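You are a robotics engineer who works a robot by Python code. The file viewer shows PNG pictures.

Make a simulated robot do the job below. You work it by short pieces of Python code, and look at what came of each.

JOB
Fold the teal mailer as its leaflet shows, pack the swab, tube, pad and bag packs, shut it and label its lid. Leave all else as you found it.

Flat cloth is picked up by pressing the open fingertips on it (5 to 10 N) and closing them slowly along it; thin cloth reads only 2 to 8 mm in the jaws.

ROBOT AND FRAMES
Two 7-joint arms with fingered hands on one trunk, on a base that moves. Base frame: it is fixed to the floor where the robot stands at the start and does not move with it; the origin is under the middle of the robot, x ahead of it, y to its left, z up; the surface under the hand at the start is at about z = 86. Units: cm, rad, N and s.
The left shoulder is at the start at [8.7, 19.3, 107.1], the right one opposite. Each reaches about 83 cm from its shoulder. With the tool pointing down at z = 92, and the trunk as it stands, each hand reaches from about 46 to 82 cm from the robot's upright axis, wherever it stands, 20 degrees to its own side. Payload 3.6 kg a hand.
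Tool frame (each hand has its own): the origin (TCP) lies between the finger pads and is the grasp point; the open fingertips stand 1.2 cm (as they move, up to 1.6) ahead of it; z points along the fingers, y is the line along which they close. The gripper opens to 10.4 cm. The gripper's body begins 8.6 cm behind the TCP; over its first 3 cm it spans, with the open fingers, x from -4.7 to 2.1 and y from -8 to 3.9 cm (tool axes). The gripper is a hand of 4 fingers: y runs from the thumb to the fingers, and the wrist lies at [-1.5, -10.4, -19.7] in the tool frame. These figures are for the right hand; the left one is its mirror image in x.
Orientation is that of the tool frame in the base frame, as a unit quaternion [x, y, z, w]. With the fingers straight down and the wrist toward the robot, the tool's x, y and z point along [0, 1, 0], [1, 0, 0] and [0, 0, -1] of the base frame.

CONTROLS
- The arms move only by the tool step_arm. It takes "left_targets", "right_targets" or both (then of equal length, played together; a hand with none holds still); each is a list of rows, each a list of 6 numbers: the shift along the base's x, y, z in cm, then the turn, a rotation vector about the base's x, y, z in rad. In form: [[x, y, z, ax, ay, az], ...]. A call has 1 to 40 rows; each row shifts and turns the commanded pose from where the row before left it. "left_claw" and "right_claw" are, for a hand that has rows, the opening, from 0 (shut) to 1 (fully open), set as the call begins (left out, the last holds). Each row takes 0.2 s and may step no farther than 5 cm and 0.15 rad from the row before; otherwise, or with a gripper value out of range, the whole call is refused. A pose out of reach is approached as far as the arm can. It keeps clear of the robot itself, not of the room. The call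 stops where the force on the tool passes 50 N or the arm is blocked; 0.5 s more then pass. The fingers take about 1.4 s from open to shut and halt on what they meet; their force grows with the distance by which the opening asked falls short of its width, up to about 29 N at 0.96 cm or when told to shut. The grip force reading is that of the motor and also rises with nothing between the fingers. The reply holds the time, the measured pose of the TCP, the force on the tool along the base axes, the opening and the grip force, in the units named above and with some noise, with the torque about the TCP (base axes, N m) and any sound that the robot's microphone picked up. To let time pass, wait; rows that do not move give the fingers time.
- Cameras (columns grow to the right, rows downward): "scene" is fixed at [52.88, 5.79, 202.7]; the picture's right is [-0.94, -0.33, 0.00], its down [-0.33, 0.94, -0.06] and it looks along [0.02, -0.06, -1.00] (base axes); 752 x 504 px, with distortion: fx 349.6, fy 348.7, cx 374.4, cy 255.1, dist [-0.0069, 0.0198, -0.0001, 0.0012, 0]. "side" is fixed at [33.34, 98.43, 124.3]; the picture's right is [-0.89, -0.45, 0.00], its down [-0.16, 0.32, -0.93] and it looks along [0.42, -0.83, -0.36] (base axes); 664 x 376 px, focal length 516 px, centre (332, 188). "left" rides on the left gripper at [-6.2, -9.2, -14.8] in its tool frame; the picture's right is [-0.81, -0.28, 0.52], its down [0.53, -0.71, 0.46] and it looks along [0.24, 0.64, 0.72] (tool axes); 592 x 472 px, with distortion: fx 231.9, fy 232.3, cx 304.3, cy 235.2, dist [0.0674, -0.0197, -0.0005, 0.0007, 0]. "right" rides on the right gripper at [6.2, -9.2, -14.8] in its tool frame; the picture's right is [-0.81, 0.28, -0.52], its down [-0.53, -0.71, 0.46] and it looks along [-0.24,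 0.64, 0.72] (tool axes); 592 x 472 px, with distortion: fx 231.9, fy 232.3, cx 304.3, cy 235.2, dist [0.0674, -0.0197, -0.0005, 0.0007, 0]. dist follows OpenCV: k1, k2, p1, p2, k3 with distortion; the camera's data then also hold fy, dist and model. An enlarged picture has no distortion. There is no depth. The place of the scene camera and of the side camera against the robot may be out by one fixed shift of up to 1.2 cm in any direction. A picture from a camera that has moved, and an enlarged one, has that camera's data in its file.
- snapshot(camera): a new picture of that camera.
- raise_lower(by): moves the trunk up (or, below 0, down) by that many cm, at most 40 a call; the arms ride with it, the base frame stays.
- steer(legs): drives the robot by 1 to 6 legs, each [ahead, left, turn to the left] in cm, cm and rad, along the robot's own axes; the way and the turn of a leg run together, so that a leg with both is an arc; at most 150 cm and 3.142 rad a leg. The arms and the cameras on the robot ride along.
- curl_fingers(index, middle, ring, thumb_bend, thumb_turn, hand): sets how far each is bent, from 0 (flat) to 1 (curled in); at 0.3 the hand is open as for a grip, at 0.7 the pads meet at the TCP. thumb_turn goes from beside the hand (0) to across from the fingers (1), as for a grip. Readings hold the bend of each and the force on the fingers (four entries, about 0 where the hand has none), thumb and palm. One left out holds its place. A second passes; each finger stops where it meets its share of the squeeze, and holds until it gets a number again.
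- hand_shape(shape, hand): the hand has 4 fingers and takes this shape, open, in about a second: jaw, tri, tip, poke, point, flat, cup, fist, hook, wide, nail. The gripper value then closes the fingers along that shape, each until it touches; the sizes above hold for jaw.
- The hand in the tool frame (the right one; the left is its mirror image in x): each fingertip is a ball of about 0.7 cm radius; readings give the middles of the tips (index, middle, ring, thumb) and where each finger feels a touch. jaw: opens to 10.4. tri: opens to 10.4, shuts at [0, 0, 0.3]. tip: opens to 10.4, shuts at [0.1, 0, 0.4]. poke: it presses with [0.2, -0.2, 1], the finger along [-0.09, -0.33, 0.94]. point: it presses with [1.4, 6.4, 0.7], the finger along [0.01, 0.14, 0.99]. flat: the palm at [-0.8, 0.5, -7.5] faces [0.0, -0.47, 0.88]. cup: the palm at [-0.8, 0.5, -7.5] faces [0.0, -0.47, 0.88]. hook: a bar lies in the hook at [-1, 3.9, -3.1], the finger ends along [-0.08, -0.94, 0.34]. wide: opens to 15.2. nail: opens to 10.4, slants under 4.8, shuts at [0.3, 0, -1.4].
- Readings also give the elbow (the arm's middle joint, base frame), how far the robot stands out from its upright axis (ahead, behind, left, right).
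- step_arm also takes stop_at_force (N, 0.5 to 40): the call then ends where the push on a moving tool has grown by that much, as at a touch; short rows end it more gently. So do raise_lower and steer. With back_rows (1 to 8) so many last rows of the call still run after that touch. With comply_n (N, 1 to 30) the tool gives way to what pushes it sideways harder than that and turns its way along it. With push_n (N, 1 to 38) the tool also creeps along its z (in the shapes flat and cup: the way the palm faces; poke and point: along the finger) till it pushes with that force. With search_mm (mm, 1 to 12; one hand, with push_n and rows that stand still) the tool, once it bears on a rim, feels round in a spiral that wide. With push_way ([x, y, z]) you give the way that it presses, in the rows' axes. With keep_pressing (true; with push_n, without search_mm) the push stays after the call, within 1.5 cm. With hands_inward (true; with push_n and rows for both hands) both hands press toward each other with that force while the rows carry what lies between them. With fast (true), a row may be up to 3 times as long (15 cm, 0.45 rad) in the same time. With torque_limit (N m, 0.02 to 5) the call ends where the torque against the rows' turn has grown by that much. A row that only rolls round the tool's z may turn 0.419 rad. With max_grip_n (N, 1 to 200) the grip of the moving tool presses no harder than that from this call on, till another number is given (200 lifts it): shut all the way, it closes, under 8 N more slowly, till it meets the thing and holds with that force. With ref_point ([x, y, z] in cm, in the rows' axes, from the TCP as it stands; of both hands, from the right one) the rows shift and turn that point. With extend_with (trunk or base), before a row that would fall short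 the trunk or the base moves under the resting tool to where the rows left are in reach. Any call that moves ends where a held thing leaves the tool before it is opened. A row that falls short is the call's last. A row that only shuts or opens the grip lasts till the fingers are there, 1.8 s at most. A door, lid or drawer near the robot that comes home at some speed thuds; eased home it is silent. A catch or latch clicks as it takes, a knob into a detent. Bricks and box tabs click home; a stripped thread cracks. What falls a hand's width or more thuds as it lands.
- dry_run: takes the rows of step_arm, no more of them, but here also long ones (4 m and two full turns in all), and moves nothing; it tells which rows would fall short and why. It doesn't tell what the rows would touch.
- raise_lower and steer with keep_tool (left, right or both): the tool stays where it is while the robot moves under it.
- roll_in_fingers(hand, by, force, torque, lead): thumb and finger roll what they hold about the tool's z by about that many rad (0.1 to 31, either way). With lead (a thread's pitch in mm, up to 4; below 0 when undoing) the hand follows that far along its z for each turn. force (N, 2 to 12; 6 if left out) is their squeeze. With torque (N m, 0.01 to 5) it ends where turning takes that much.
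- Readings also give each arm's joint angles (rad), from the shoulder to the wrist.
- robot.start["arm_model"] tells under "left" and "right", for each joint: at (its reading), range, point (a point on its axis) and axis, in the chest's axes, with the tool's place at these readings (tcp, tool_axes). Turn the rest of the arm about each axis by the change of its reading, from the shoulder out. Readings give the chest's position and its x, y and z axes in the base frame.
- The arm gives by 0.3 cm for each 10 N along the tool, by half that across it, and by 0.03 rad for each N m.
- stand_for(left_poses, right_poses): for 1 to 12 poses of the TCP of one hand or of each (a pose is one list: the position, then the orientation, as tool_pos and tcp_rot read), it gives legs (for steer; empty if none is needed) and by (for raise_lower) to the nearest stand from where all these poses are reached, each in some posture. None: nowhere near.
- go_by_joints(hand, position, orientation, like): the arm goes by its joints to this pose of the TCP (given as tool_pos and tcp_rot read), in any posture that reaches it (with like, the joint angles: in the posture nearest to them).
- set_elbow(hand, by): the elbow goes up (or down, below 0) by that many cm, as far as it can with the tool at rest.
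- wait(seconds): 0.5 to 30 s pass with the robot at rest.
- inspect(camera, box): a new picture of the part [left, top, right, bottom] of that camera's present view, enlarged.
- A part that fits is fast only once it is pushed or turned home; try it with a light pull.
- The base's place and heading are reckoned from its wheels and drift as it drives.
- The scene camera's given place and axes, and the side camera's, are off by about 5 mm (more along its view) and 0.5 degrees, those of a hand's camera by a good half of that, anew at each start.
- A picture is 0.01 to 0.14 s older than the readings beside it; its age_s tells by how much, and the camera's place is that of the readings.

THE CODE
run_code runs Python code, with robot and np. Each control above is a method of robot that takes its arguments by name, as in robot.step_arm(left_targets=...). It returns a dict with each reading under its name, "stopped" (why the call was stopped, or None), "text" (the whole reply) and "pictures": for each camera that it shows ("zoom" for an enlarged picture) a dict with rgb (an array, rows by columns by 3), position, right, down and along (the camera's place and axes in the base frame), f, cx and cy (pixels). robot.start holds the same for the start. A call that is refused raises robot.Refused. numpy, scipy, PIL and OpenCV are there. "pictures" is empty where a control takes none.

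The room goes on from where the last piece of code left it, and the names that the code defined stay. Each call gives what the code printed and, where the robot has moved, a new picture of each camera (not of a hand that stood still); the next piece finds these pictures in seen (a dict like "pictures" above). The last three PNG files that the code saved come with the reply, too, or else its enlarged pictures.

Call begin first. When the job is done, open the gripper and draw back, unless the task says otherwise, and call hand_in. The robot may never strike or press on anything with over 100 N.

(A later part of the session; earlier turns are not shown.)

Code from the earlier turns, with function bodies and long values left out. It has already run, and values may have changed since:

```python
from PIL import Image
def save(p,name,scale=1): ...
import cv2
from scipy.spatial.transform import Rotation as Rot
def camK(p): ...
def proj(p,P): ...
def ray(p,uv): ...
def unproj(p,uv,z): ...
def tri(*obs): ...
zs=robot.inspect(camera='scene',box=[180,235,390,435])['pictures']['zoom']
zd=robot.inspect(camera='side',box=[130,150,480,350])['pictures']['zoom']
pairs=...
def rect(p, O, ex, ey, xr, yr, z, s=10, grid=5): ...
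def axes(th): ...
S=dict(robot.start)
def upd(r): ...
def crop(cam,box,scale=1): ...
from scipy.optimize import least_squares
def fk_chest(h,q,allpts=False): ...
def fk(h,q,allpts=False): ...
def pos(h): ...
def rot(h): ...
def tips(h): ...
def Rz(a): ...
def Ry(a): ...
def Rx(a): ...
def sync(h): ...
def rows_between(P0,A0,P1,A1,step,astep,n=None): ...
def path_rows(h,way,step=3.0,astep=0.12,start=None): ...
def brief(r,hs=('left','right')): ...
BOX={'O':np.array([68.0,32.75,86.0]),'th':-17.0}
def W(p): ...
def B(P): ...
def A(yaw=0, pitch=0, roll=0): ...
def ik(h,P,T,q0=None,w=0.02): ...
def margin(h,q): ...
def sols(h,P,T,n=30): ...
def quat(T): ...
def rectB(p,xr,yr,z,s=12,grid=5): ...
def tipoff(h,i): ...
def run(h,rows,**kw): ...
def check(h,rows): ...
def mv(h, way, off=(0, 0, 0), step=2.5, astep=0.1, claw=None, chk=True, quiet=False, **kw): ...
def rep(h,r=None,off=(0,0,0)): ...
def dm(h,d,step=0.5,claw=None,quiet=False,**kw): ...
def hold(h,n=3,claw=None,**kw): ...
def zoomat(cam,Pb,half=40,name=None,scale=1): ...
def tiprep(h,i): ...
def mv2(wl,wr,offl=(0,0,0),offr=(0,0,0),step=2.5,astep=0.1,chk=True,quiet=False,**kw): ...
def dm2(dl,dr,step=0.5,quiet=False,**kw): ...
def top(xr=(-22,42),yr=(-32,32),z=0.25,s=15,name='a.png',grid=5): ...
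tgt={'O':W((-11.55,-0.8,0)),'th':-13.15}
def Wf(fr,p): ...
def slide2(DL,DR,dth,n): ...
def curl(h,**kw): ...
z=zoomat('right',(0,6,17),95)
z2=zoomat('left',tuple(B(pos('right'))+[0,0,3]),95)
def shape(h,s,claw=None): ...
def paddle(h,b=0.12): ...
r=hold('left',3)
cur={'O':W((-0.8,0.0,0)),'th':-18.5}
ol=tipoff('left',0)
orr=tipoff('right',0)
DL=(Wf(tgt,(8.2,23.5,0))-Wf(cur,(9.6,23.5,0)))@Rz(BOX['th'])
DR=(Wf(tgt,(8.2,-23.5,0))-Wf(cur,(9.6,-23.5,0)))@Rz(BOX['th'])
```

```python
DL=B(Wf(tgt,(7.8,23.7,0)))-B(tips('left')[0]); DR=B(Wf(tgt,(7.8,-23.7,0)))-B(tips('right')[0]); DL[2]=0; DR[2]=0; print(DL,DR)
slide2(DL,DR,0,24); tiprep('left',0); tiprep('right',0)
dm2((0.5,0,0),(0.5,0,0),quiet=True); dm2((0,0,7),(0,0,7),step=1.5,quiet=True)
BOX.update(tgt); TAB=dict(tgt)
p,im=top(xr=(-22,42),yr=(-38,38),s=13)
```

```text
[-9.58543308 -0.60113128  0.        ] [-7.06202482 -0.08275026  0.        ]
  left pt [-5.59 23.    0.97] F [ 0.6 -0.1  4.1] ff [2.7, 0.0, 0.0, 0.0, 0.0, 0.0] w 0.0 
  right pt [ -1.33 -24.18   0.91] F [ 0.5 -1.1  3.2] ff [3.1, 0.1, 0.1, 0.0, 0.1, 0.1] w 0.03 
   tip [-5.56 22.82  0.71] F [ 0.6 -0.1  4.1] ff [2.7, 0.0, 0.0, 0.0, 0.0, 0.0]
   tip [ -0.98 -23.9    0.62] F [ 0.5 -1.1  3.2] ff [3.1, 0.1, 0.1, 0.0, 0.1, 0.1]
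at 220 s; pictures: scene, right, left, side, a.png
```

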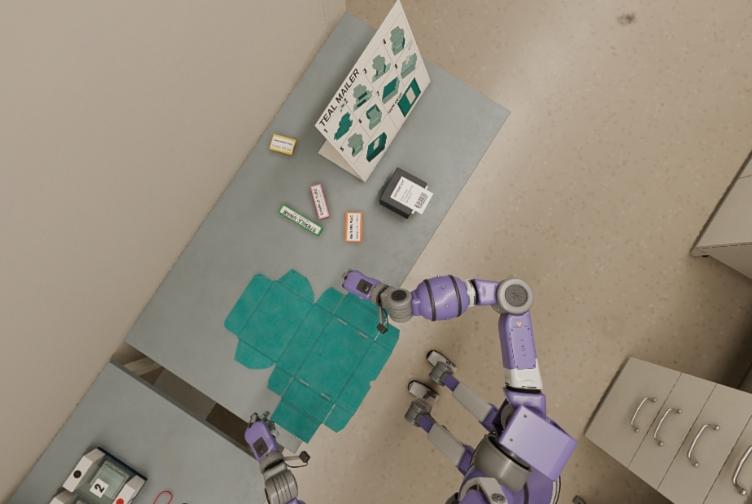

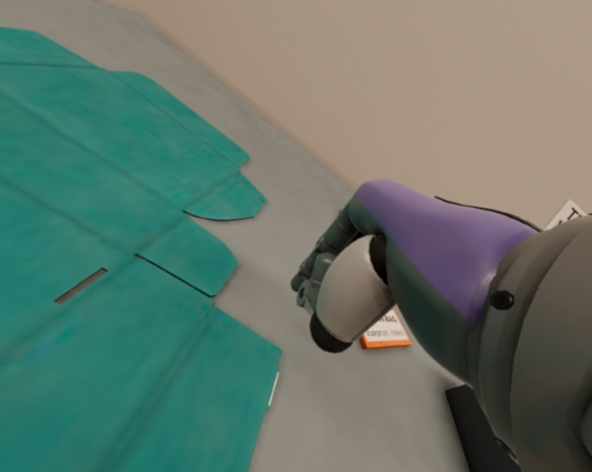

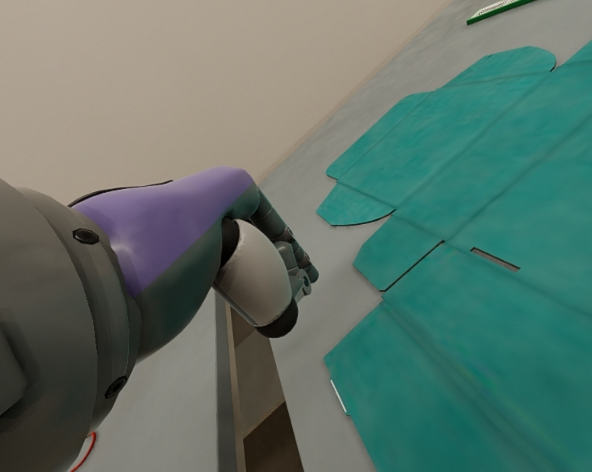

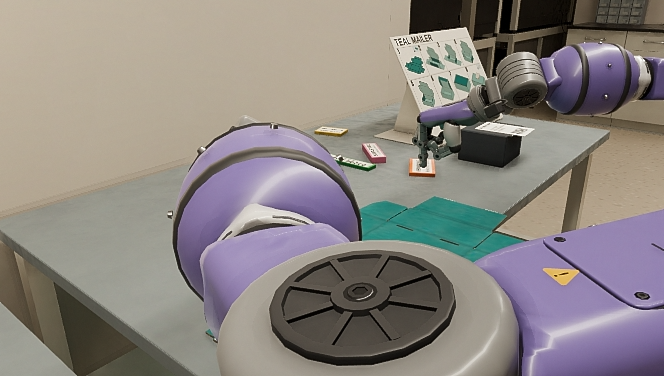

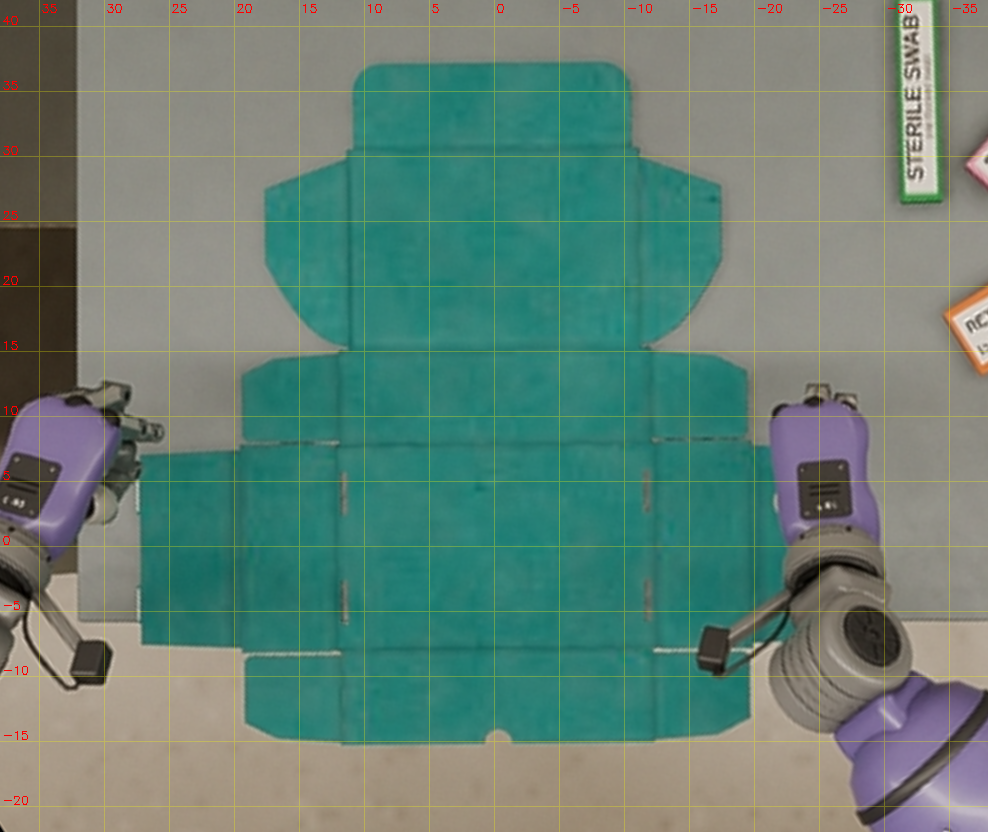

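```python
BOX.update({'O':W((-0.15,-0.1,0)),'th':-12.8})
mv2([((0,24,14),A(-30,15))],[((2,-18,12),A(45,15))])
r=upd(robot.steer(legs=[[-9,0,0]])); print(r['stopped'],r['robot x, y, heading'])
paddle('left',0.12)
ol=tipoff('left',1); orr=tipoff('right',0)
mv('right',[((1.5,0,8),A(55,15)),((1.5,0,1.6),None)],off=orr)
dm('right',(0,0,-1.2),step=0.15,stop_at_force=3,quiet=True); dm('right',(0,0,-0.5),quiet=True); hold('right',3); tiprep('right',0)
mv('left',[((-12,14,14),A(-35,35)),((-19,3,8),A(-35,55)),((-19,1,-2),None)],off=ol)
print(S['left_elbow'],S['left_joint angles'],B(tips('left')).round(1))
```

```text
left pt [1.000e-02 2.405e+01 1.407e+01] F [ 0.  -0.5 -0.1] ff [0.1, 0.1, 0.0, 0.0, 0.1, 0.1] w 0.0 
  right pt [  2.05 -18.07  11.98] F [ 0.2 -0.1 -0.5] ff [0.0, 0.0, 0.0, 0.1, 0.0, 0.0] w 0.03 
None [-5.26, 50.48, -0.228]
left [0.14, 0.1, 0.13, 0.74, 0.06] [[-0.93, 8.02, -0.95], [1.16, 9.2, -0.78], [3.0, 8.22, -0.96], [-4.09, 5.63, -4.68]]
  right pt [ 1.45 -0.33  1.59] F [ 1.6  0.3 -0.3] ff [0.0, 0.0, 0.1, 0.1, 0.0, 0.0] w 0.03 
   tip [ 1.58 -0.31  0.83] F [-1.6 -0.7  5.9] ff [6.1, 0.0, 0.0, 0.0, 0.1, 0.0]
  left pt [-18.95   1.13  -2.  ] F [-0.3  0.9 -0.4] ff [0.1, 0.1, 0.0, 0.1, 0.0, 0.1] w 3.99 
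[19.28, 86.04, 92.86] [0.908, 0.813, -1.534, 1.925, -1.56, -0.855, 2.162] [[-20.8  -0.1  -2.9]
 [-18.9   1.1  -2. ]
 [-18.5   3.   -2.7]
 [-26.2  -0.2  -2.7]]
at 238 s; pictures: scene, right, left, side
```

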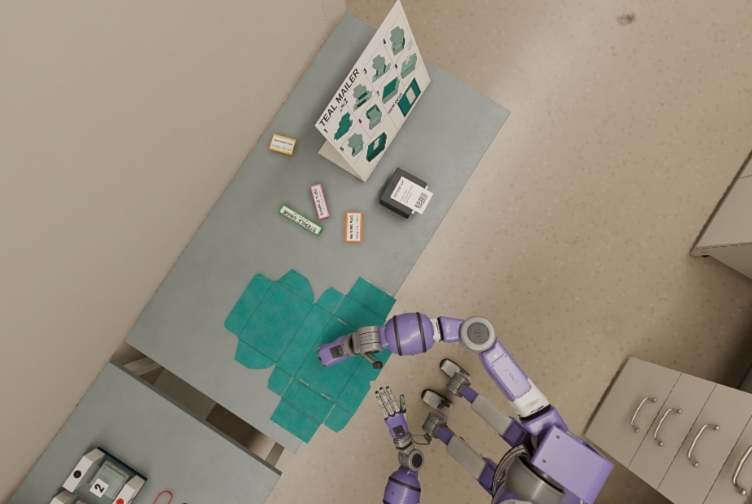

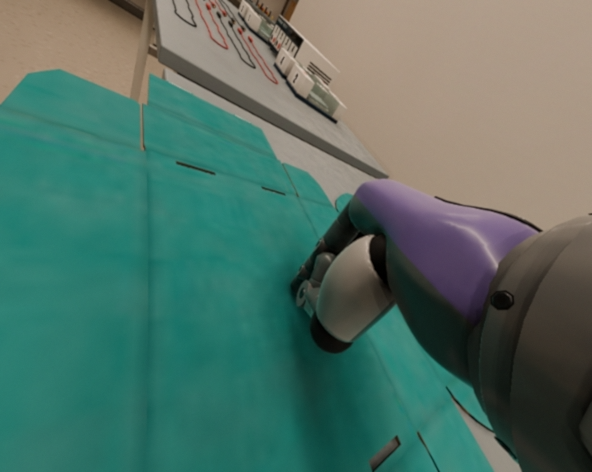

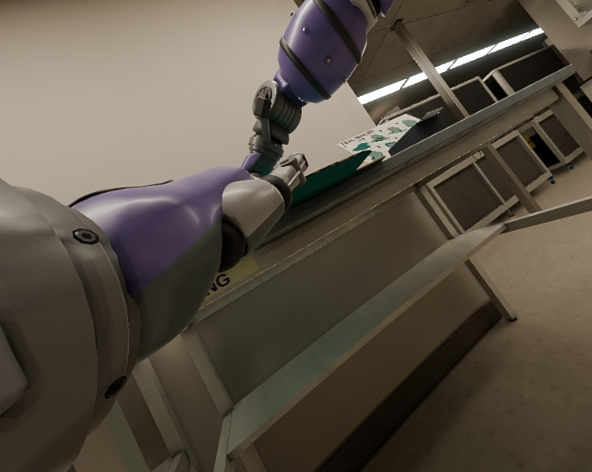

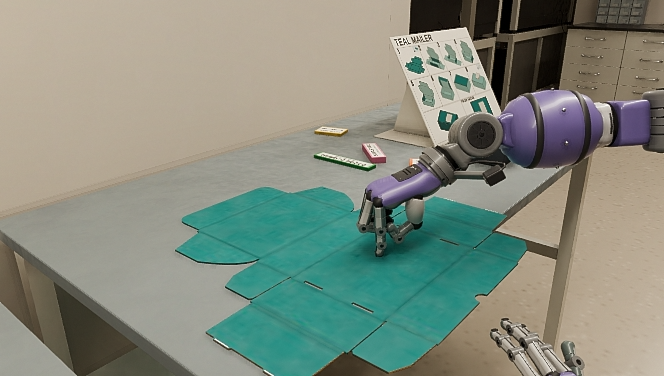

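```python
def arcF(a,r=5.3,y=0.8,o=0.85):
    t=np.radians(a); return (-7.85-r*np.cos(t)-o*np.sin(t),y,0.15+r*np.sin(t)-o*np.cos(t))
mv('left',[((-13.2,0.8,-2),None)],off=ol,step=1.0)
for a in [0,10,20,30,45,60]:
    mv('left',[(arcF(a),None)],off=ol,step=0.4,chk=False,quiet=True); hold('left',2); print(a,end=''); tiprep('left',1)
tiprep('right',0)
zoomat('side',(-5,0,3),85,'a.png',1.3)
```

```text
left pt [-13.14   0.75  -2.03] F [ 0.6 -0.6  0.1] ff [0.0, 0.0, 0.1, 0.1, 0.1, 0.0] w 3.99 
0   tip [-13.06   0.71  -1.03] F [ 0.8 -0.4  0. ] ff [0.0, 0.3, 0.1, 0.0, 0.0, 0.1]
10   tip [-13.16   0.87   0.13] F [-0.  -1.2 -2.8] ff [0.0, 2.6, 0.0, 0.1, 0.0, 0.0]
20   tip [-13.22   0.76   0.56] F [-0.9 -0.7 -2.3] ff [0.0, 3.1, 0.0, 0.0, 0.0, 0.0]
30   tip [-1.322e+01  1.000e-02  1.390e+00] F [-0.9  1.7 -3.3] ff [0.0, 3.0, 0.3, 0.0, 0.1, 0.0]
45   tip [-12.04   0.67   3.14] F [-3.1  2.5 -3.6] ff [0.0, 5.0, 0.0, 0.1, 0.1, 0.1]
60   tip [-11.33   0.63   4.33] F [-5.1 -3.3 -6.6] ff [0.1, 7.7, 0.0, 0.0, 0.1, 0.0]
   tip [2.1 0.  1.8] F [ 4.3  0.2 18. ] ff [18.3, 0.1, 0.1, 0.0, 0.1, 0.0]
at 253 s; pictures: scene, right, left, side, a.png
```

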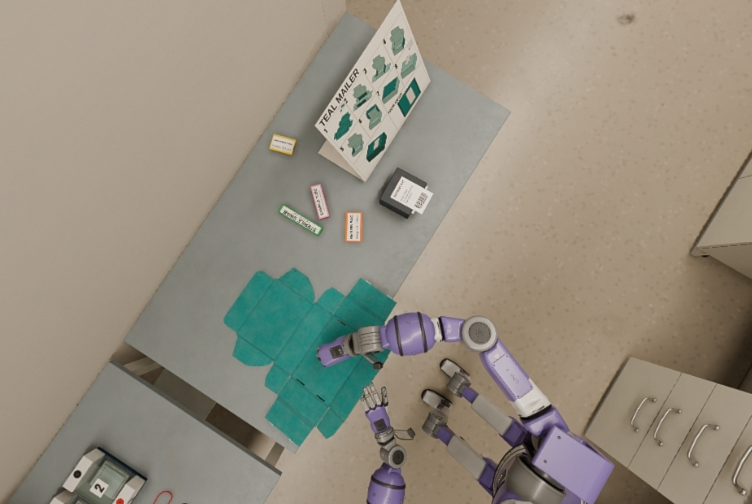

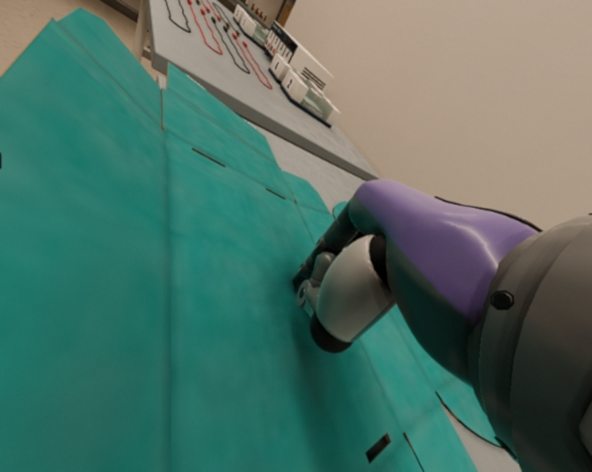

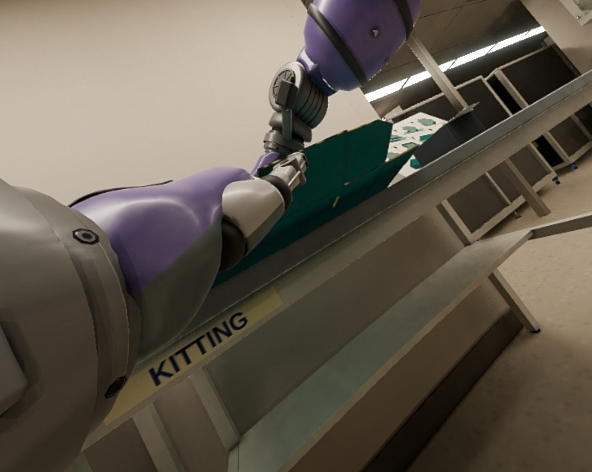

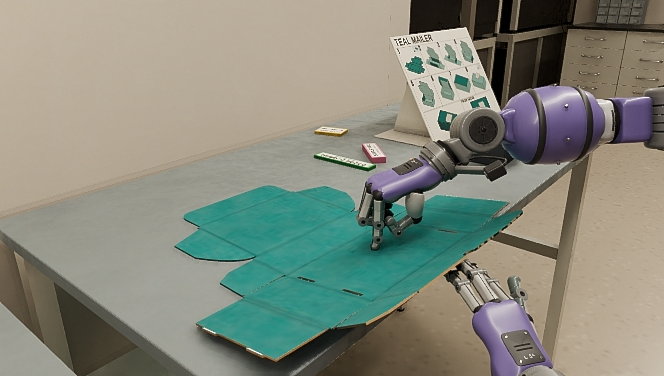

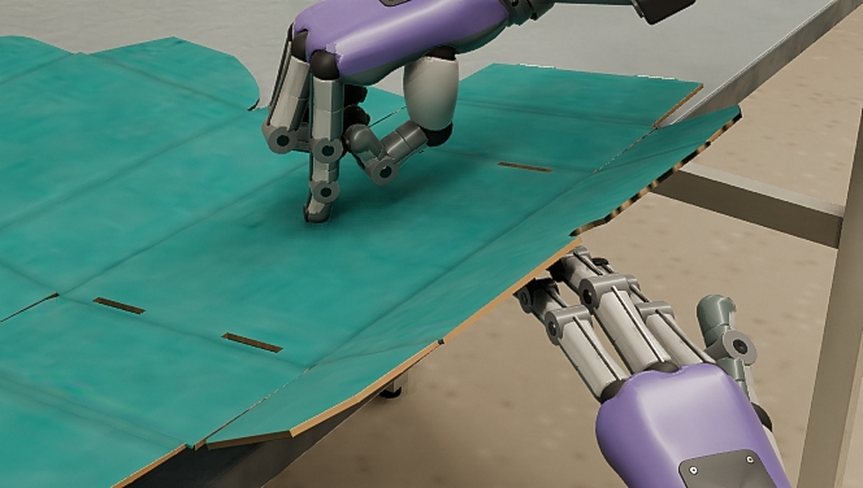

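```python
for a in [45,30,20,10,0]:
    mv('left',[(arcF(a),None)],off=ol,step=0.5,chk=False,quiet=True); hold('left',2); print(a,end=''); tiprep('left',1)
mv('left',[((-13.2,0.8,-2.5),None),((-19,0.8,-2.5),None)],off=ol,step=1.0)
tiprep('right',0)
zoomat('side',(-5,0,3),85,'a.png',1.3)
p,im=top(xr=(-22,42),yr=(-38,38),s=11,name='b.png')
```

```text
45   tip [-12.56   0.47   2.52] F [-2.3  0.2 -2.9] ff [0.0, 2.2, 2.3, 0.0, 0.0, 0.1]
30   tip [-12.53   1.11   2.26] F [-2.  -1.4 -3.2] ff [0.0, 4.2, 0.1, 0.0, 0.1, 0.0]
20   tip [-13.48   0.09   0.67] F [-0.3 -0.1 -2. ] ff [0.1, 2.0, 0.1, 0.0, 0.0, 0.0]
10   tip [-12.97   0.87   0.39] F [-0.2 -1.5 -1.9] ff [0.0, 2.1, 0.0, 0.0, 0.0, 0.0]
0   tip [-13.32   0.86  -0.61] F [-0.5  0.6  0.5] ff [0.0, 0.0, 0.0, 0.0, 0.1, 0.0]
  left pt [-18.88   0.7   -2.42] F [-0.3  0.7  0.1] ff [0.0, 0.0, 0.0, 0.0, 0.1, 0.1] w 3.99 
   tip [1.91 0.14 0.93] F [ 0.8 -0.2  4.3] ff [5.0, 0.0, 0.0, 0.1, 0.0, 0.0]
at 265 s; pictures: scene, right, left, side, a.png, b.png
```

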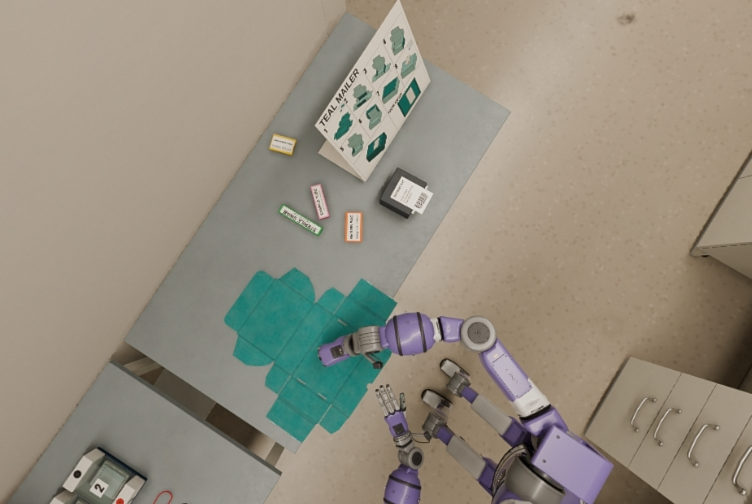

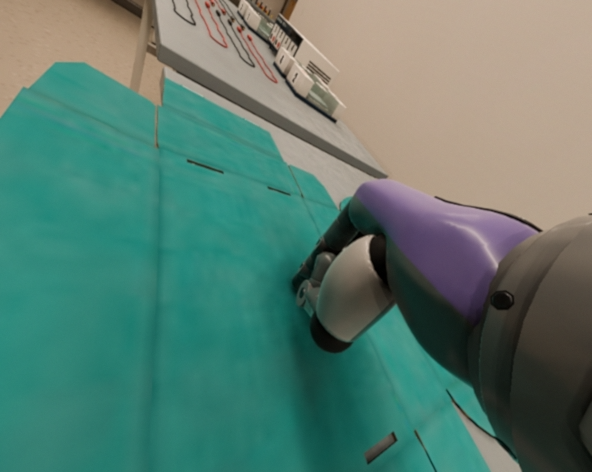

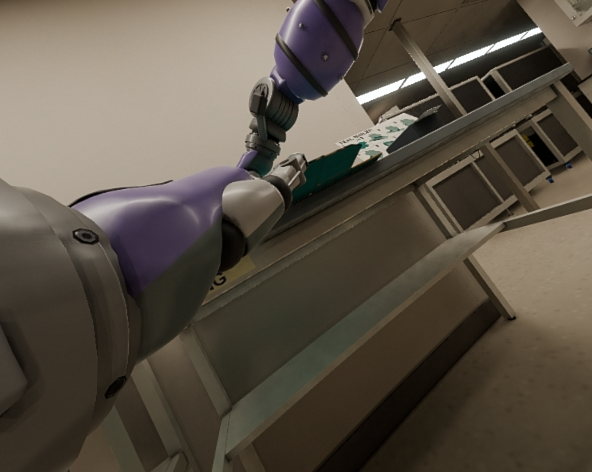

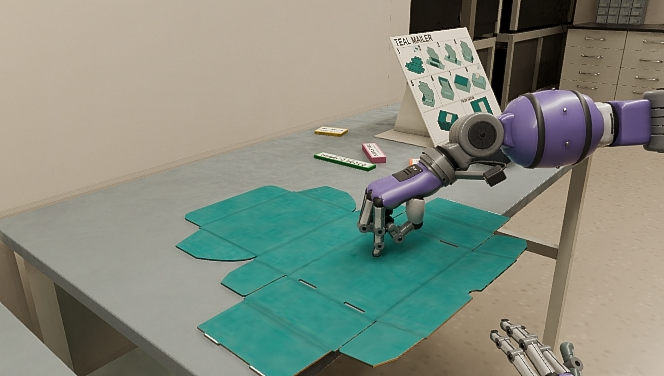

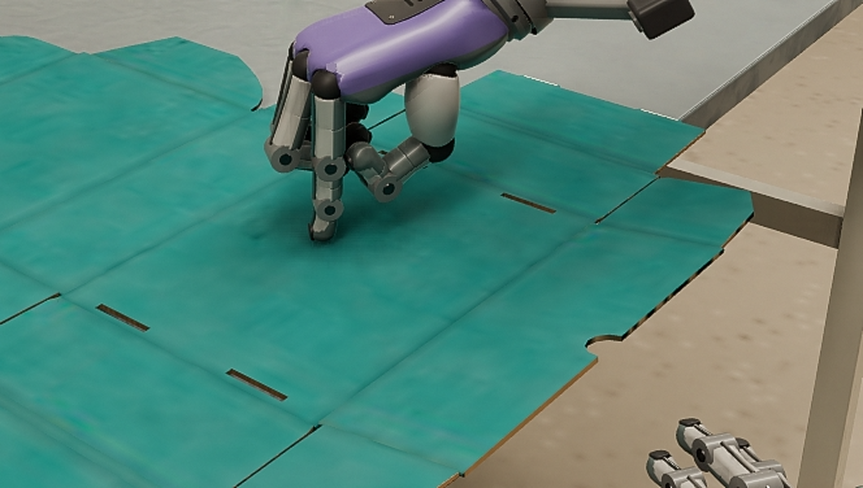

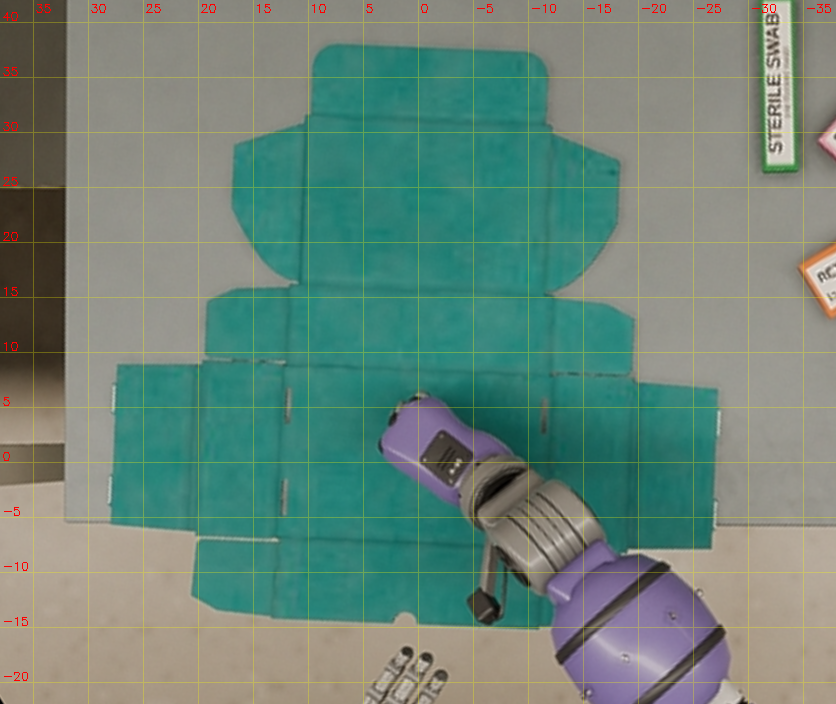

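```python
dm('right',(0,0,4),step=1.0,quiet=True)
BOX.update({'O':W((0.5,0.4,0)),'th':BOX['th']-2.4})
shape('right','jaw',claw=0.85); print(S['right_fingertips'])
try:
    mv('right',[((-1.0,1,6),A(75,0)),((-1.0,1,2.2),None)])
except RuntimeError:
    r=upd(robot.steer(legs=[[4,0,0]])); mv('right',[((-1.0,1,6),A(75,0)),((-1.0,1,2.2),None)])
dm('right',(0,0,-1.5),step=0.15,stop_at_force=3)
for i in range(3):
    dm('right',(0,0,-0.3),quiet=True); hold('right',3); rep('right'); print(B(tips('right')).round(1).tolist())
print(S['right_joint angles'],S['right_elbow'])
```

```text
[[0.6, 5.08, 0.4], [-1.08, 5.16, 0.37], [-2.65, 5.25, 0.02], [0.06, -5.16, 0.25]]
  right pt [-0.99  0.97  2.05] F [-0.1  0.3  0.3] ff [0.0, 0.1, 0.1, 0.1, 0.0, 0.0] w 8.93 
  right pt [-0.95  1.1   1.43] F [ 0.4 -0.2  1.4] ff [0.1, 1.0, 0.0, 0.1, 0.1, 0.0] w 8.93 STOP: stopped in row 7 (right hand): the force on the tool changed by as much as was asked; the commanded pose now lies on the row's line, as far along as the tool got
  right pt [-1.    1.16  1.43] F [-1.2 -0.9  5.6] ff [0.0, 5.6, 0.0, 0.0, 0.3, 0.1] w 8.88 
[[-0.3, 6.2, 1.1], [1.4, 5.8, 1.1], [2.9, 5.6, 1.5], [-2.4, -3.8, 1.1]]
  right pt [-0.96  1.14  1.38] F [-3.  -1.2  8.9] ff [0.0, 8.7, 0.1, 0.0, 1.0, 0.0] w 8.88 
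[[-0.2, 6.2, 1.1], [1.4, 5.7, 1.2], [3.0, 5.5, 1.5], [-2.3, -3.8, 1.0]]
  right pt [-0.96  1.12  1.38] F [-3.4 -2.5 15.9] ff [0.1, 12.0, 0.1, 0.0, 3.1, 0.1] w 8.65 
[[-0.2, 6.2, 1.1], [1.4, 5.7, 1.2], [2.9, 5.5, 1.5], [-2.3, -4.0, 1.0]]
[1.88, 0.304, -1.41, 0.981, 1.778, -1.007, -0.744] [25.18, 17.15, 108.25]
at 277 s; pictures: scene, right, side
```

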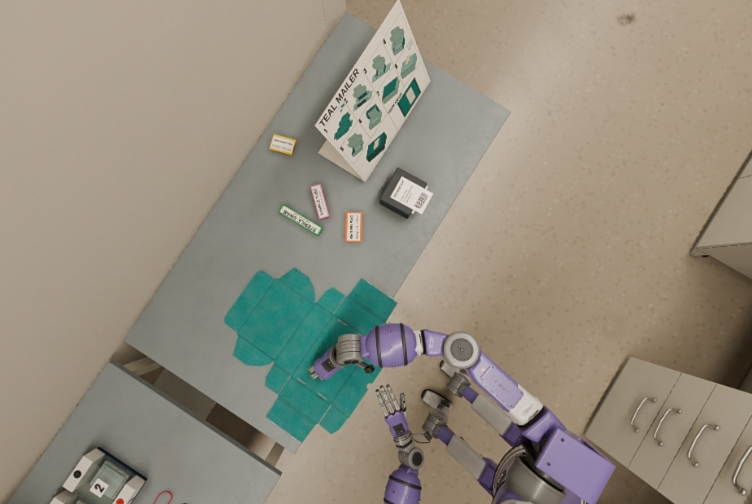

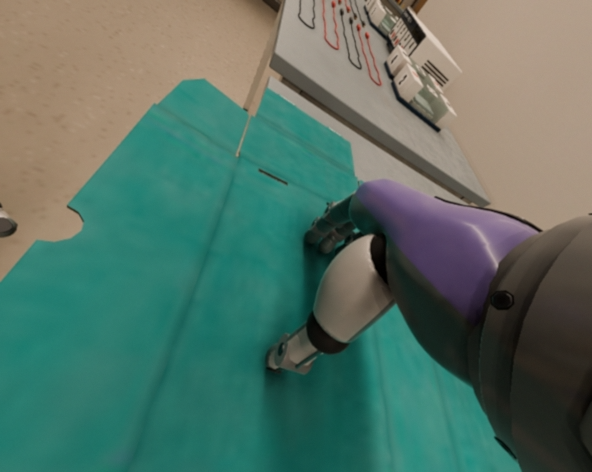

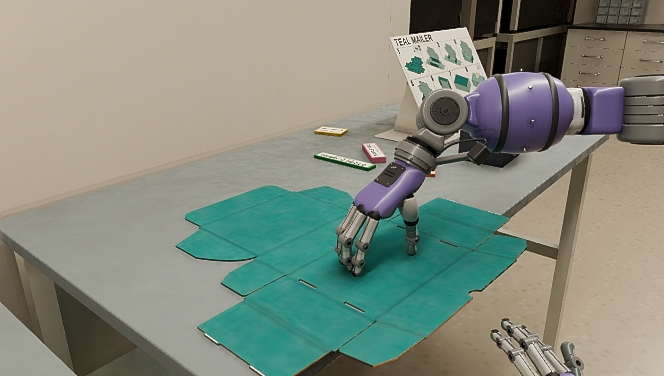

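```python
def turn(h,axis_box,deg,n=None,**kw):
    v=Rz(BOX['th'])@np.array(axis_box,float); v=v/np.linalg.norm(v)*np.radians(deg)
    n=n or max(1,int(np.ceil(abs(np.radians(deg))/0.05)))
    return run(h,[[0,0,0]+[float(x) for x in v/n]]*n,**kw)
turn('right',(np.sin(np.radians(75)),-np.cos(np.radians(75)),0),2.0); dm('right',(0,0,-0.35),quiet=True); hold('right',3); rep('right')
mv('left',[((-13.7,1.8,-2),None)],off=ol,step=1.0)
for a in [15,30,45,60,75,90,105]:
    r=mv('left',[(arcF(a-7,5.8,1.8),None),(arcF(a,5.8,1.8),None)],off=ol,step=0.4,chk=False,quiet=True); hold('left',2); print(a,end=''); tiprep('left',1); print('      holder',B(tips('right')[[1,3]]).round(1).tolist(),S['right_finger forces'])
    if r['stopped']: print(r['stopped']); break
zoomat('side',(-5,0,3),85,'a.png',1.3)
```

```text
right pt [-0.87  1.2   1.36] F [-0.3  0.4 21.2] ff [0.1, 4.2, 0.0, 0.0, 16.7, 0.1] w 9.0 
  left pt [-13.77   1.77  -2.06] F [-0.9  0.2 -0.2] ff [0.0, 0.0, 0.0, 0.0, 0.1, 0.0] w 3.99 
15   tip [-13.59   1.65   0.76] F [-0.2  1.9 -1.3] ff [0.0, 1.6, 0.0, 0.0, 0.1, 0.0]
      holder [[1.6, 6.0, 1.1], [-2.2, -4.0, 0.9]] [0.1, 3.1, 0.0, 0.0, 16.6, 0.1]
30   tip [-13.33   1.73   2.11] F [-0.9 -0.1 -5.8] ff [0.0, 6.0, 0.0, 0.1, 0.1, 0.0]
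      holder [[1.5, 6.0, 1.1], [-2.3, -3.9, 0.9]] [0.1, 3.0, 0.0, 0.0, 16.5, 0.1]
45   tip [-12.6    1.73   4.33] F [-3.5  0.2 -2.8] ff [0.0, 4.3, 0.1, 0.0, 0.0, 0.0]
      holder [[1.5, 6.0, 1.1], [-2.3, -3.9, 0.9]] [0.0, 2.3, 0.1, 0.1, 17.2, 0.0]
60   tip [-11.14   1.79   4.5 ] F [-4.  -0.5  0.3] ff [0.0, 3.9, 0.0, 0.0, 0.0, 0.1]
      holder [[1.5, 6.0, 1.1], [-2.3, -4.0, 0.9]] [0.1, 2.4, 0.0, 0.1, 17.3, 0.1]
75   tip [-10.4    1.81   5.33] F [-3.5 -0.5 -1.2] ff [0.0, 0.0, 4.0, 0.0, 0.0, 0.0]
      holder [[1.5, 6.0, 1.1], [-2.3, -4.0, 0.9]] [0.1, 2.3, 0.0, 0.0, 17.4, 0.0]
90   tip [-8.61  1.88  6.1 ] F [-3.7 -1.1 -0.6] ff [0.0, 0.1, 3.5, 0.0, 0.0, 0.0]
      holder [[1.5, 6.0, 1.1], [-2.1, -4.0, 0.9]] [0.0, 2.1, 0.0, 0.0, 17.4, 0.0]
105   tip [-7.18  1.74  6.04] F [-2.6  1.6  0.8] ff [0.0, 0.0, 2.9, 0.1, 0.0, 0.0]
      holder [[1.5, 6.0, 1.1], [-2.2, -4.0, 1.0]] [0.0, 3.7, 0.0, 0.1, 16.1, 0.1]
at 299 s; pictures: scene, left, side, a.png
```

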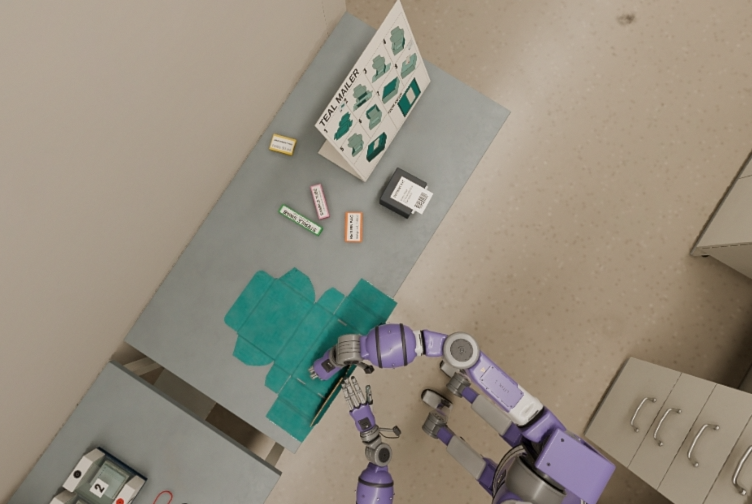

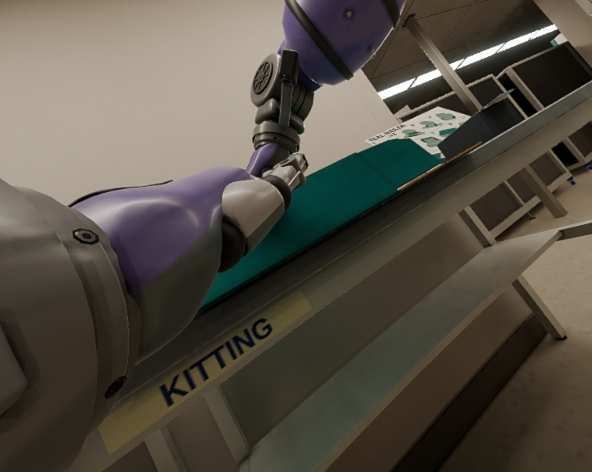

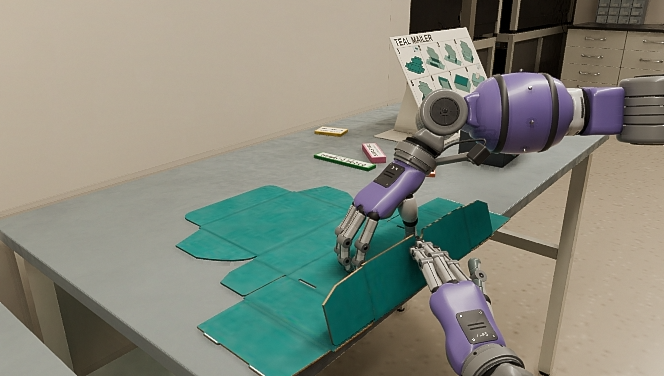

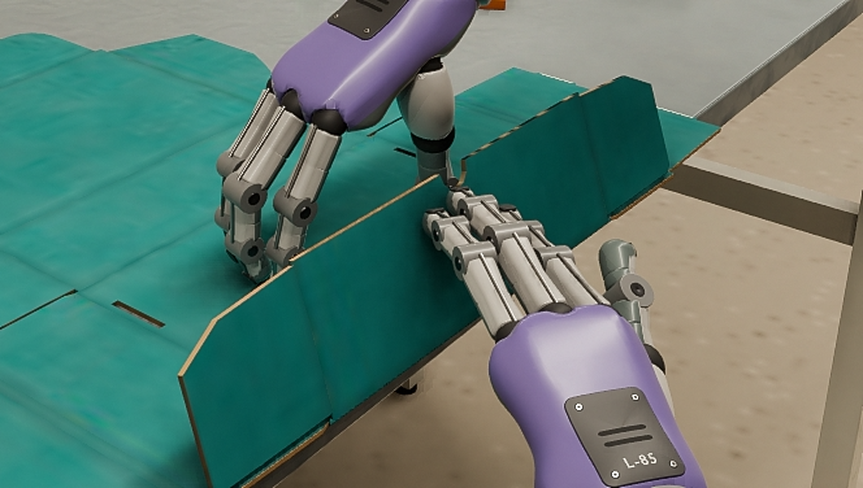

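```python
ANG=dict(F=0,Bk=0,lid=0,tuck=0,dL=0,dR=0,eFL=0,eFR=0,eBL=0,eBR=0,sL=0,sR=0,tL=0,tR=0,iL=0,iR=0)
def hinge(p,ax,deg):
    R=Rot.from_rotvec(np.array(ax,float)*np.radians(deg)).as_matrix(); p=np.array(p,float)
    M=np.eye(4); M[:3,:3]=R; M[:3,3]=p-R@p; return M
HZ=0.12
def frames(a):
    T={'floor':np.eye(4)}
    T['F']=hinge((-7.87,0,HZ),(0,1,0),a['F']); T['Bk']=hinge((7.87,0,HZ),(0,-1,0),a['Bk'])
    T['lid']=T['Bk']@hinge((15.07,0,HZ),(0,-1,0),a['lid']); T['tuck']=T['lid']@hinge((30.52,0,HZ),(0,-1,0),a['tuck'])
    for n,s in(('L',1),('R',-1)):
        T['d'+n]=T['lid']@hinge((0,11.2*s,HZ),(s,0,0),a['d'+n])
        T['eF'+n]=T['F']@hinge((0,12.0*s,HZ),(s,0,0),a['eF'+n]); T['eB'+n]=T['Bk']@hinge((0,12.0*s,HZ),(s,0,0),a['eB'+n])
        T['s'+n]=hinge((0,12.25*s,HZ),(s,0,0),a['s'+n]); T['t'+n]=T['s'+n]@hinge((0,19.6*s,HZ),(s,0,0),a['t'+n]); T['i'+n]=T['t'+n]@hinge((0,20.2*s,HZ),(s,0,0),a['i'+n])
    return T
POLY={'floor':[(-7.87,-12.2),(7.87,-12.2),(7.87,12.2),(-7.87,12.2)],'F':[(-7.87,-12),(-15.12,-12),(-15.12,12),(-7.87,12)],'Bk':[(7.87,-12),(15.07,-12),(15.07,12),(7.87,12)],
 'lid':[(15.07,-11.2),(30.52,-11.2),(30.52,11.2),(15.07,11.2)],'tuck':[(30.52,-10.7),(35.5,-10.7),(36.7,-10),(37.17,-8.7),(37.17,8.7),(36.7,10),(35.5,10.7),(30.52,10.7)]}
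for n,s in(('L',1),('R',-1)):
    f=lambda L:[(x,y*s) for x,y in L]
    POLY['d'+n]=f([(15.3,11.2),(15.6,12.3),(16.6,13.9),(18.7,15.7),(22,17.5),(27.6,17.5),(29.8,11.2)])
    POLY['eF'+n]=f([(-8.2,12),(-8.2,19.1),(-8.5,19.4),(-13.3,19.4),(-14.6,16.9),(-14.9,12)]); POLY['eB'+n]=f([(8.2,12),(8.2,19.1),(8.5,19.4),(13.3,19.4),(14.6,16.9),(14.9,12)])
    POLY['s'+n]=f([(-7.95,12.25),(-7.95,19.6),(7.95,19.6),(7.95,12.25)]); POLY['t'+n]=f([(-7.6,19.6),(-7.6,20.2),(7.6,20.2),(7.6,19.6)]); POLY['i'+n]=f([(-7.6,20.2),(-7.3,27.27),(7.3,27.27),(7.6,20.2)])
def mpt(name,xy,a=None,dz=0):
    T=frames(a or ANG)[name]; return (T@np.array([xy[0],xy[1],HZ+dz,1]))[:3]
def overlay(p,a=None,names=None,scale=1.5,col=(255,60,60)):
    im=cv2.resize(np.asarray(p['rgb']).astype(np.uint8),None,fx=scale,fy=scale,interpolation=cv2.INTER_CUBIC); T=frames(a or ANG)
    for k,L in POLY.items():
        if names and k not in names: continue
        pts=[]
        for i in range(len(L)):
            for t in np.linspace(0,1,6,endpoint=False):
                q=np.array(L[i])*(1-t)+np.array(L[(i+1)%len(L)])*t; pts.append(W((T[k]@np.array([q[0],q[1],HZ,1]))[:3]))
        uv=(proj(p,pts)+0.5)*scale-0.5
        for i in range(len(uv)):
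            u0,u1=uv[i],uv[(i+1)%len(uv)]
            if min(u0.min(),u1.min())>-3000 and max(u0.max(),u1.max())<5000: cv2.line(im,tuple(int(x*16) for x in u0),tuple(int(x*16) for x in u1),col,1,cv2.LINE_AA,4)
    return im
def view(cam,c=(0,0,4),half=95,name=None,scale=1.5,ov=True,**kw):
    z=zoomat(cam,c,half); im=overlay(z,scale=scale,**kw) if ov else cv2.resize(z['rgb'].astype(np.uint8),None,fx=scale,fy=scale,interpolation=cv2.INTER_CUBIC)
    if name: Image.fromarray(im).save(name)
    return z
for a in [90,75,60]:
    r=mv('left',[(arcF(a,5.8,1.8),None)],off=ol,step=0.4,chk=False,quiet=True); hold('left',2); print(a,end=''); tiprep('left',1)
mv('left',[((-17,1.8,4),None)],off=ol,step=1.0)
ANG['F']=70
zA=view('side',(0,0,3),105,'a.png'); zB=view('scene',(0,0,3),75,'b.png')
```

```text
90   tip [-8.65  1.6   5.43] F [-1.8  0.2  1.2] ff [0.0, 0.0, 1.8, 0.0, 0.0, 0.0]
75   tip [-9.99  1.83  5.3 ] F [-0.8  0.7 -0.7] ff [0.0, 0.0, 0.5, 0.0, 0.0, 0.1]
60   tip [-11.26   1.67   4.85] F [0.7 0.2 1.2] ff [0.1, 0.1, 0.0, 0.0, 0.0, 0.0]
  left pt [-17.2    1.81   3.92] F [ 0.6 -0.2  1. ] ff [0.0, 0.0, 0.1, 0.1, 0.0, 0.0] w 3.99
at 308 s; pictures: scene, left, side, a.png, b.png
```

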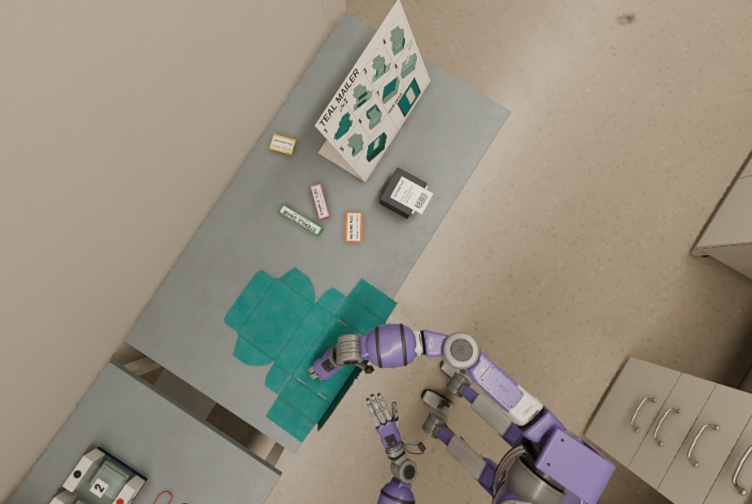

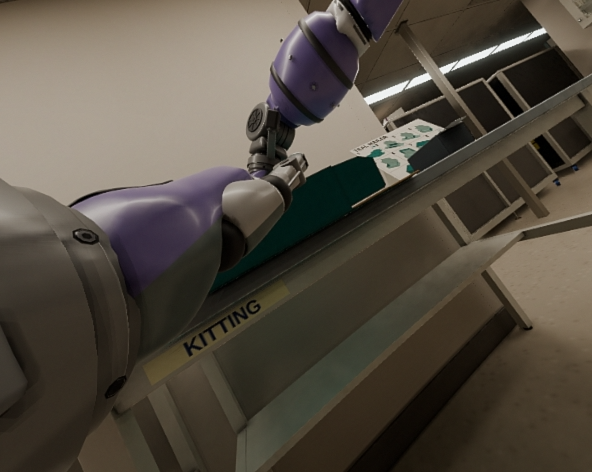

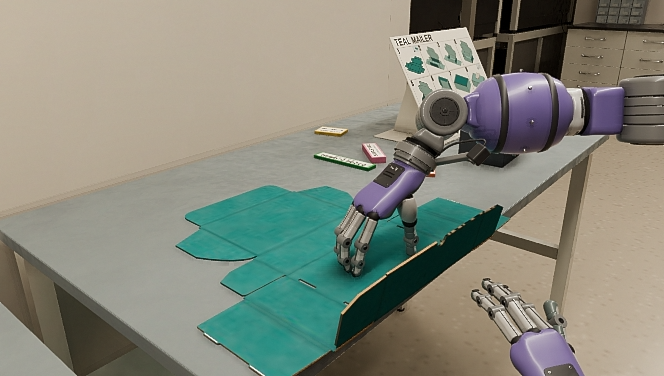

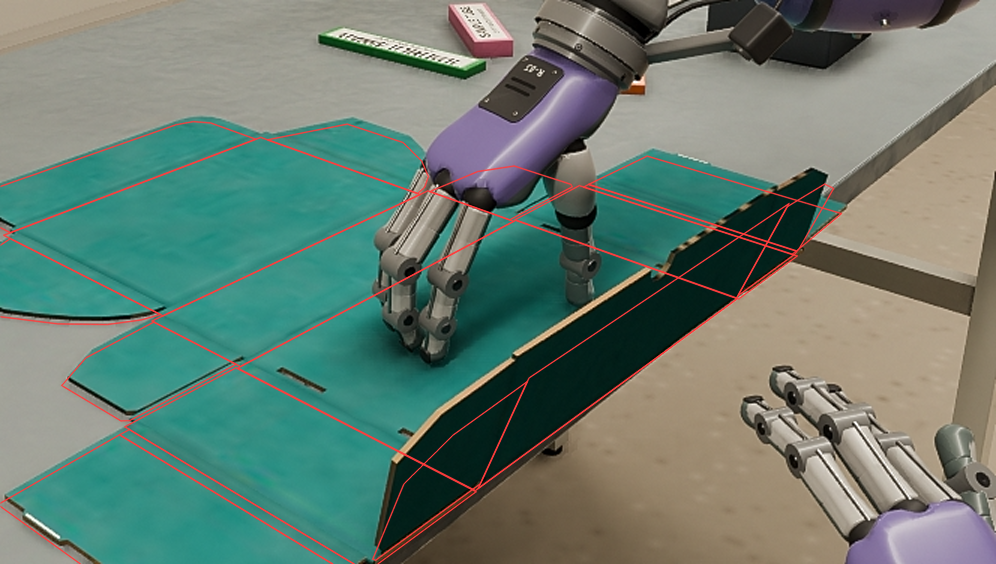

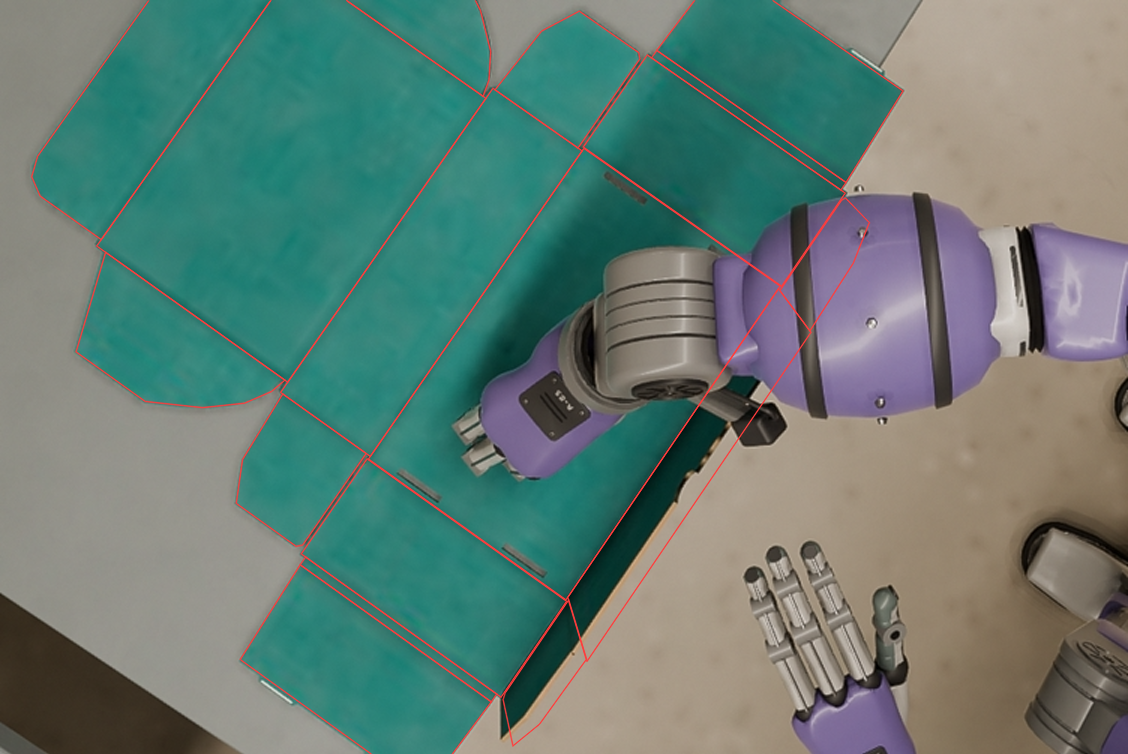

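```python
_camK0=camK
XP=np.array([unproj(zs,np.array(a)/1.6,86.25) for a,b in pairs.values()]); UV=np.array([np.array(b)/1.6 for a,b in pairs.values()])
def resid(x):
    q=dict(zd); q['position']=np.array(zd['position'])+x[:3]; Rr=Rot.from_rotvec(x[3:]).as_matrix()
    for k in('right','down','along'): q[k]=Rr@np.array(zd[k])
    return np.r_[(proj(q,XP)-UV).ravel(),x[:3]/0.6,x[3:]/0.009]
sx=least_squares(resid,np.zeros(6)).x; print(sx.round(3),np.abs(resid(sx)[:-6]).max())
CAMFIX={'side':sx,'scene':np.zeros(6)}; SHIFT=np.zeros(3)
def camK(p):
    K,d,R,c=_camK0(p)
    for nm,c0 in(('side',(33.34,98.43,124.3)),('scene',(52.88,5.79,202.7))):
        if np.linalg.norm(c-np.array(c0))<0.05:
            x=CAMFIX[nm]; R=R@Rot.from_rotvec(x[3:]).as_matrix().T; c=c+x[:3]+SHIFT
    return K,d,R,c
def fitang(key,obs,guess=None):
    # obs: (picture, panel, flat xy, pixel)
    keys=[key] if isinstance(key,str) else list(key)
    def f(x):
        a=dict(ANG); a.update(dict(zip(keys,x)))
        return np.concatenate([proj(p,W(mpt(n,xy,a)))[0]-np.array(uv) for p,n,xy,uv in obs])
    s=least_squares(f,[ANG[k] for k in keys]); return dict(zip(keys,s.x.round(1))),np.abs(s.fun).max().round(1)
print(fitang('F',[(zA,'F',(-15.12,12),np.array((515,357))/1.5),(zB,'F',(-15.12,12),np.array((574,654))/1.5)]))
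print((proj(zB,tips('left'))*1.5).round(0),(proj(zA,tips('left'))*1.5).round(0),(proj(zA,tips('right'))*1.5).round(0))
def foldF(amax):
    way=[(arcF(a,5.6,1.8),None) for a in np.arange(70,amax,8)]+[(arcF(amax,5.6,1.8),None)]
    mv('left',way,off=ol,step=0.5,chk=False,quiet=True); hold('left',3); tiprep('left',2); rep('right')
    z=view('side',(-5,0,3),70,'c.png',ov=False)
    mv('left',[(arcF(a,5.6,1.8),None) for a in np.arange(amax-10,60,-10)]+[((-17,1.8,4),None)],off=ol,step=0.7,chk=False,quiet=True)
foldF(116)
ANG['F']=87
zA=view('side',(-3,0,3),90,'a.png'); zB=view('scene',(-3,0,3),65,'b.png')
```

```text
[-0.304  0.191 -0.283  0.001 -0.005  0.004] 1.8250002177725264
({'F': np.float64(77.3)}, np.float64(0.2))
[[810. 562.]
 [774. 566.]
 [753. 588.]
 [883. 610.]] [[834. 410.]
 [785. 392.]
 [758. 424.]
 [958. 451.]] [[433. 353.]
 [410. 342.]
 [394. 323.]
 [579. 300.]]
   tip [-5.81  3.87  5.36] F [-2.9 -1.4  4. ] ff [0.1, 0.0, 3.7, 0.0, 0.0, 0.0]
  right pt [-0.83  1.22  1.38] F [ 0.3  1.  18.6] ff [0.0, 2.4, 0.1, 0.1, 17.0, 0.0] w 8.89
at 319 s; pictures: scene, left, side, c.png, a.png, b.png
```

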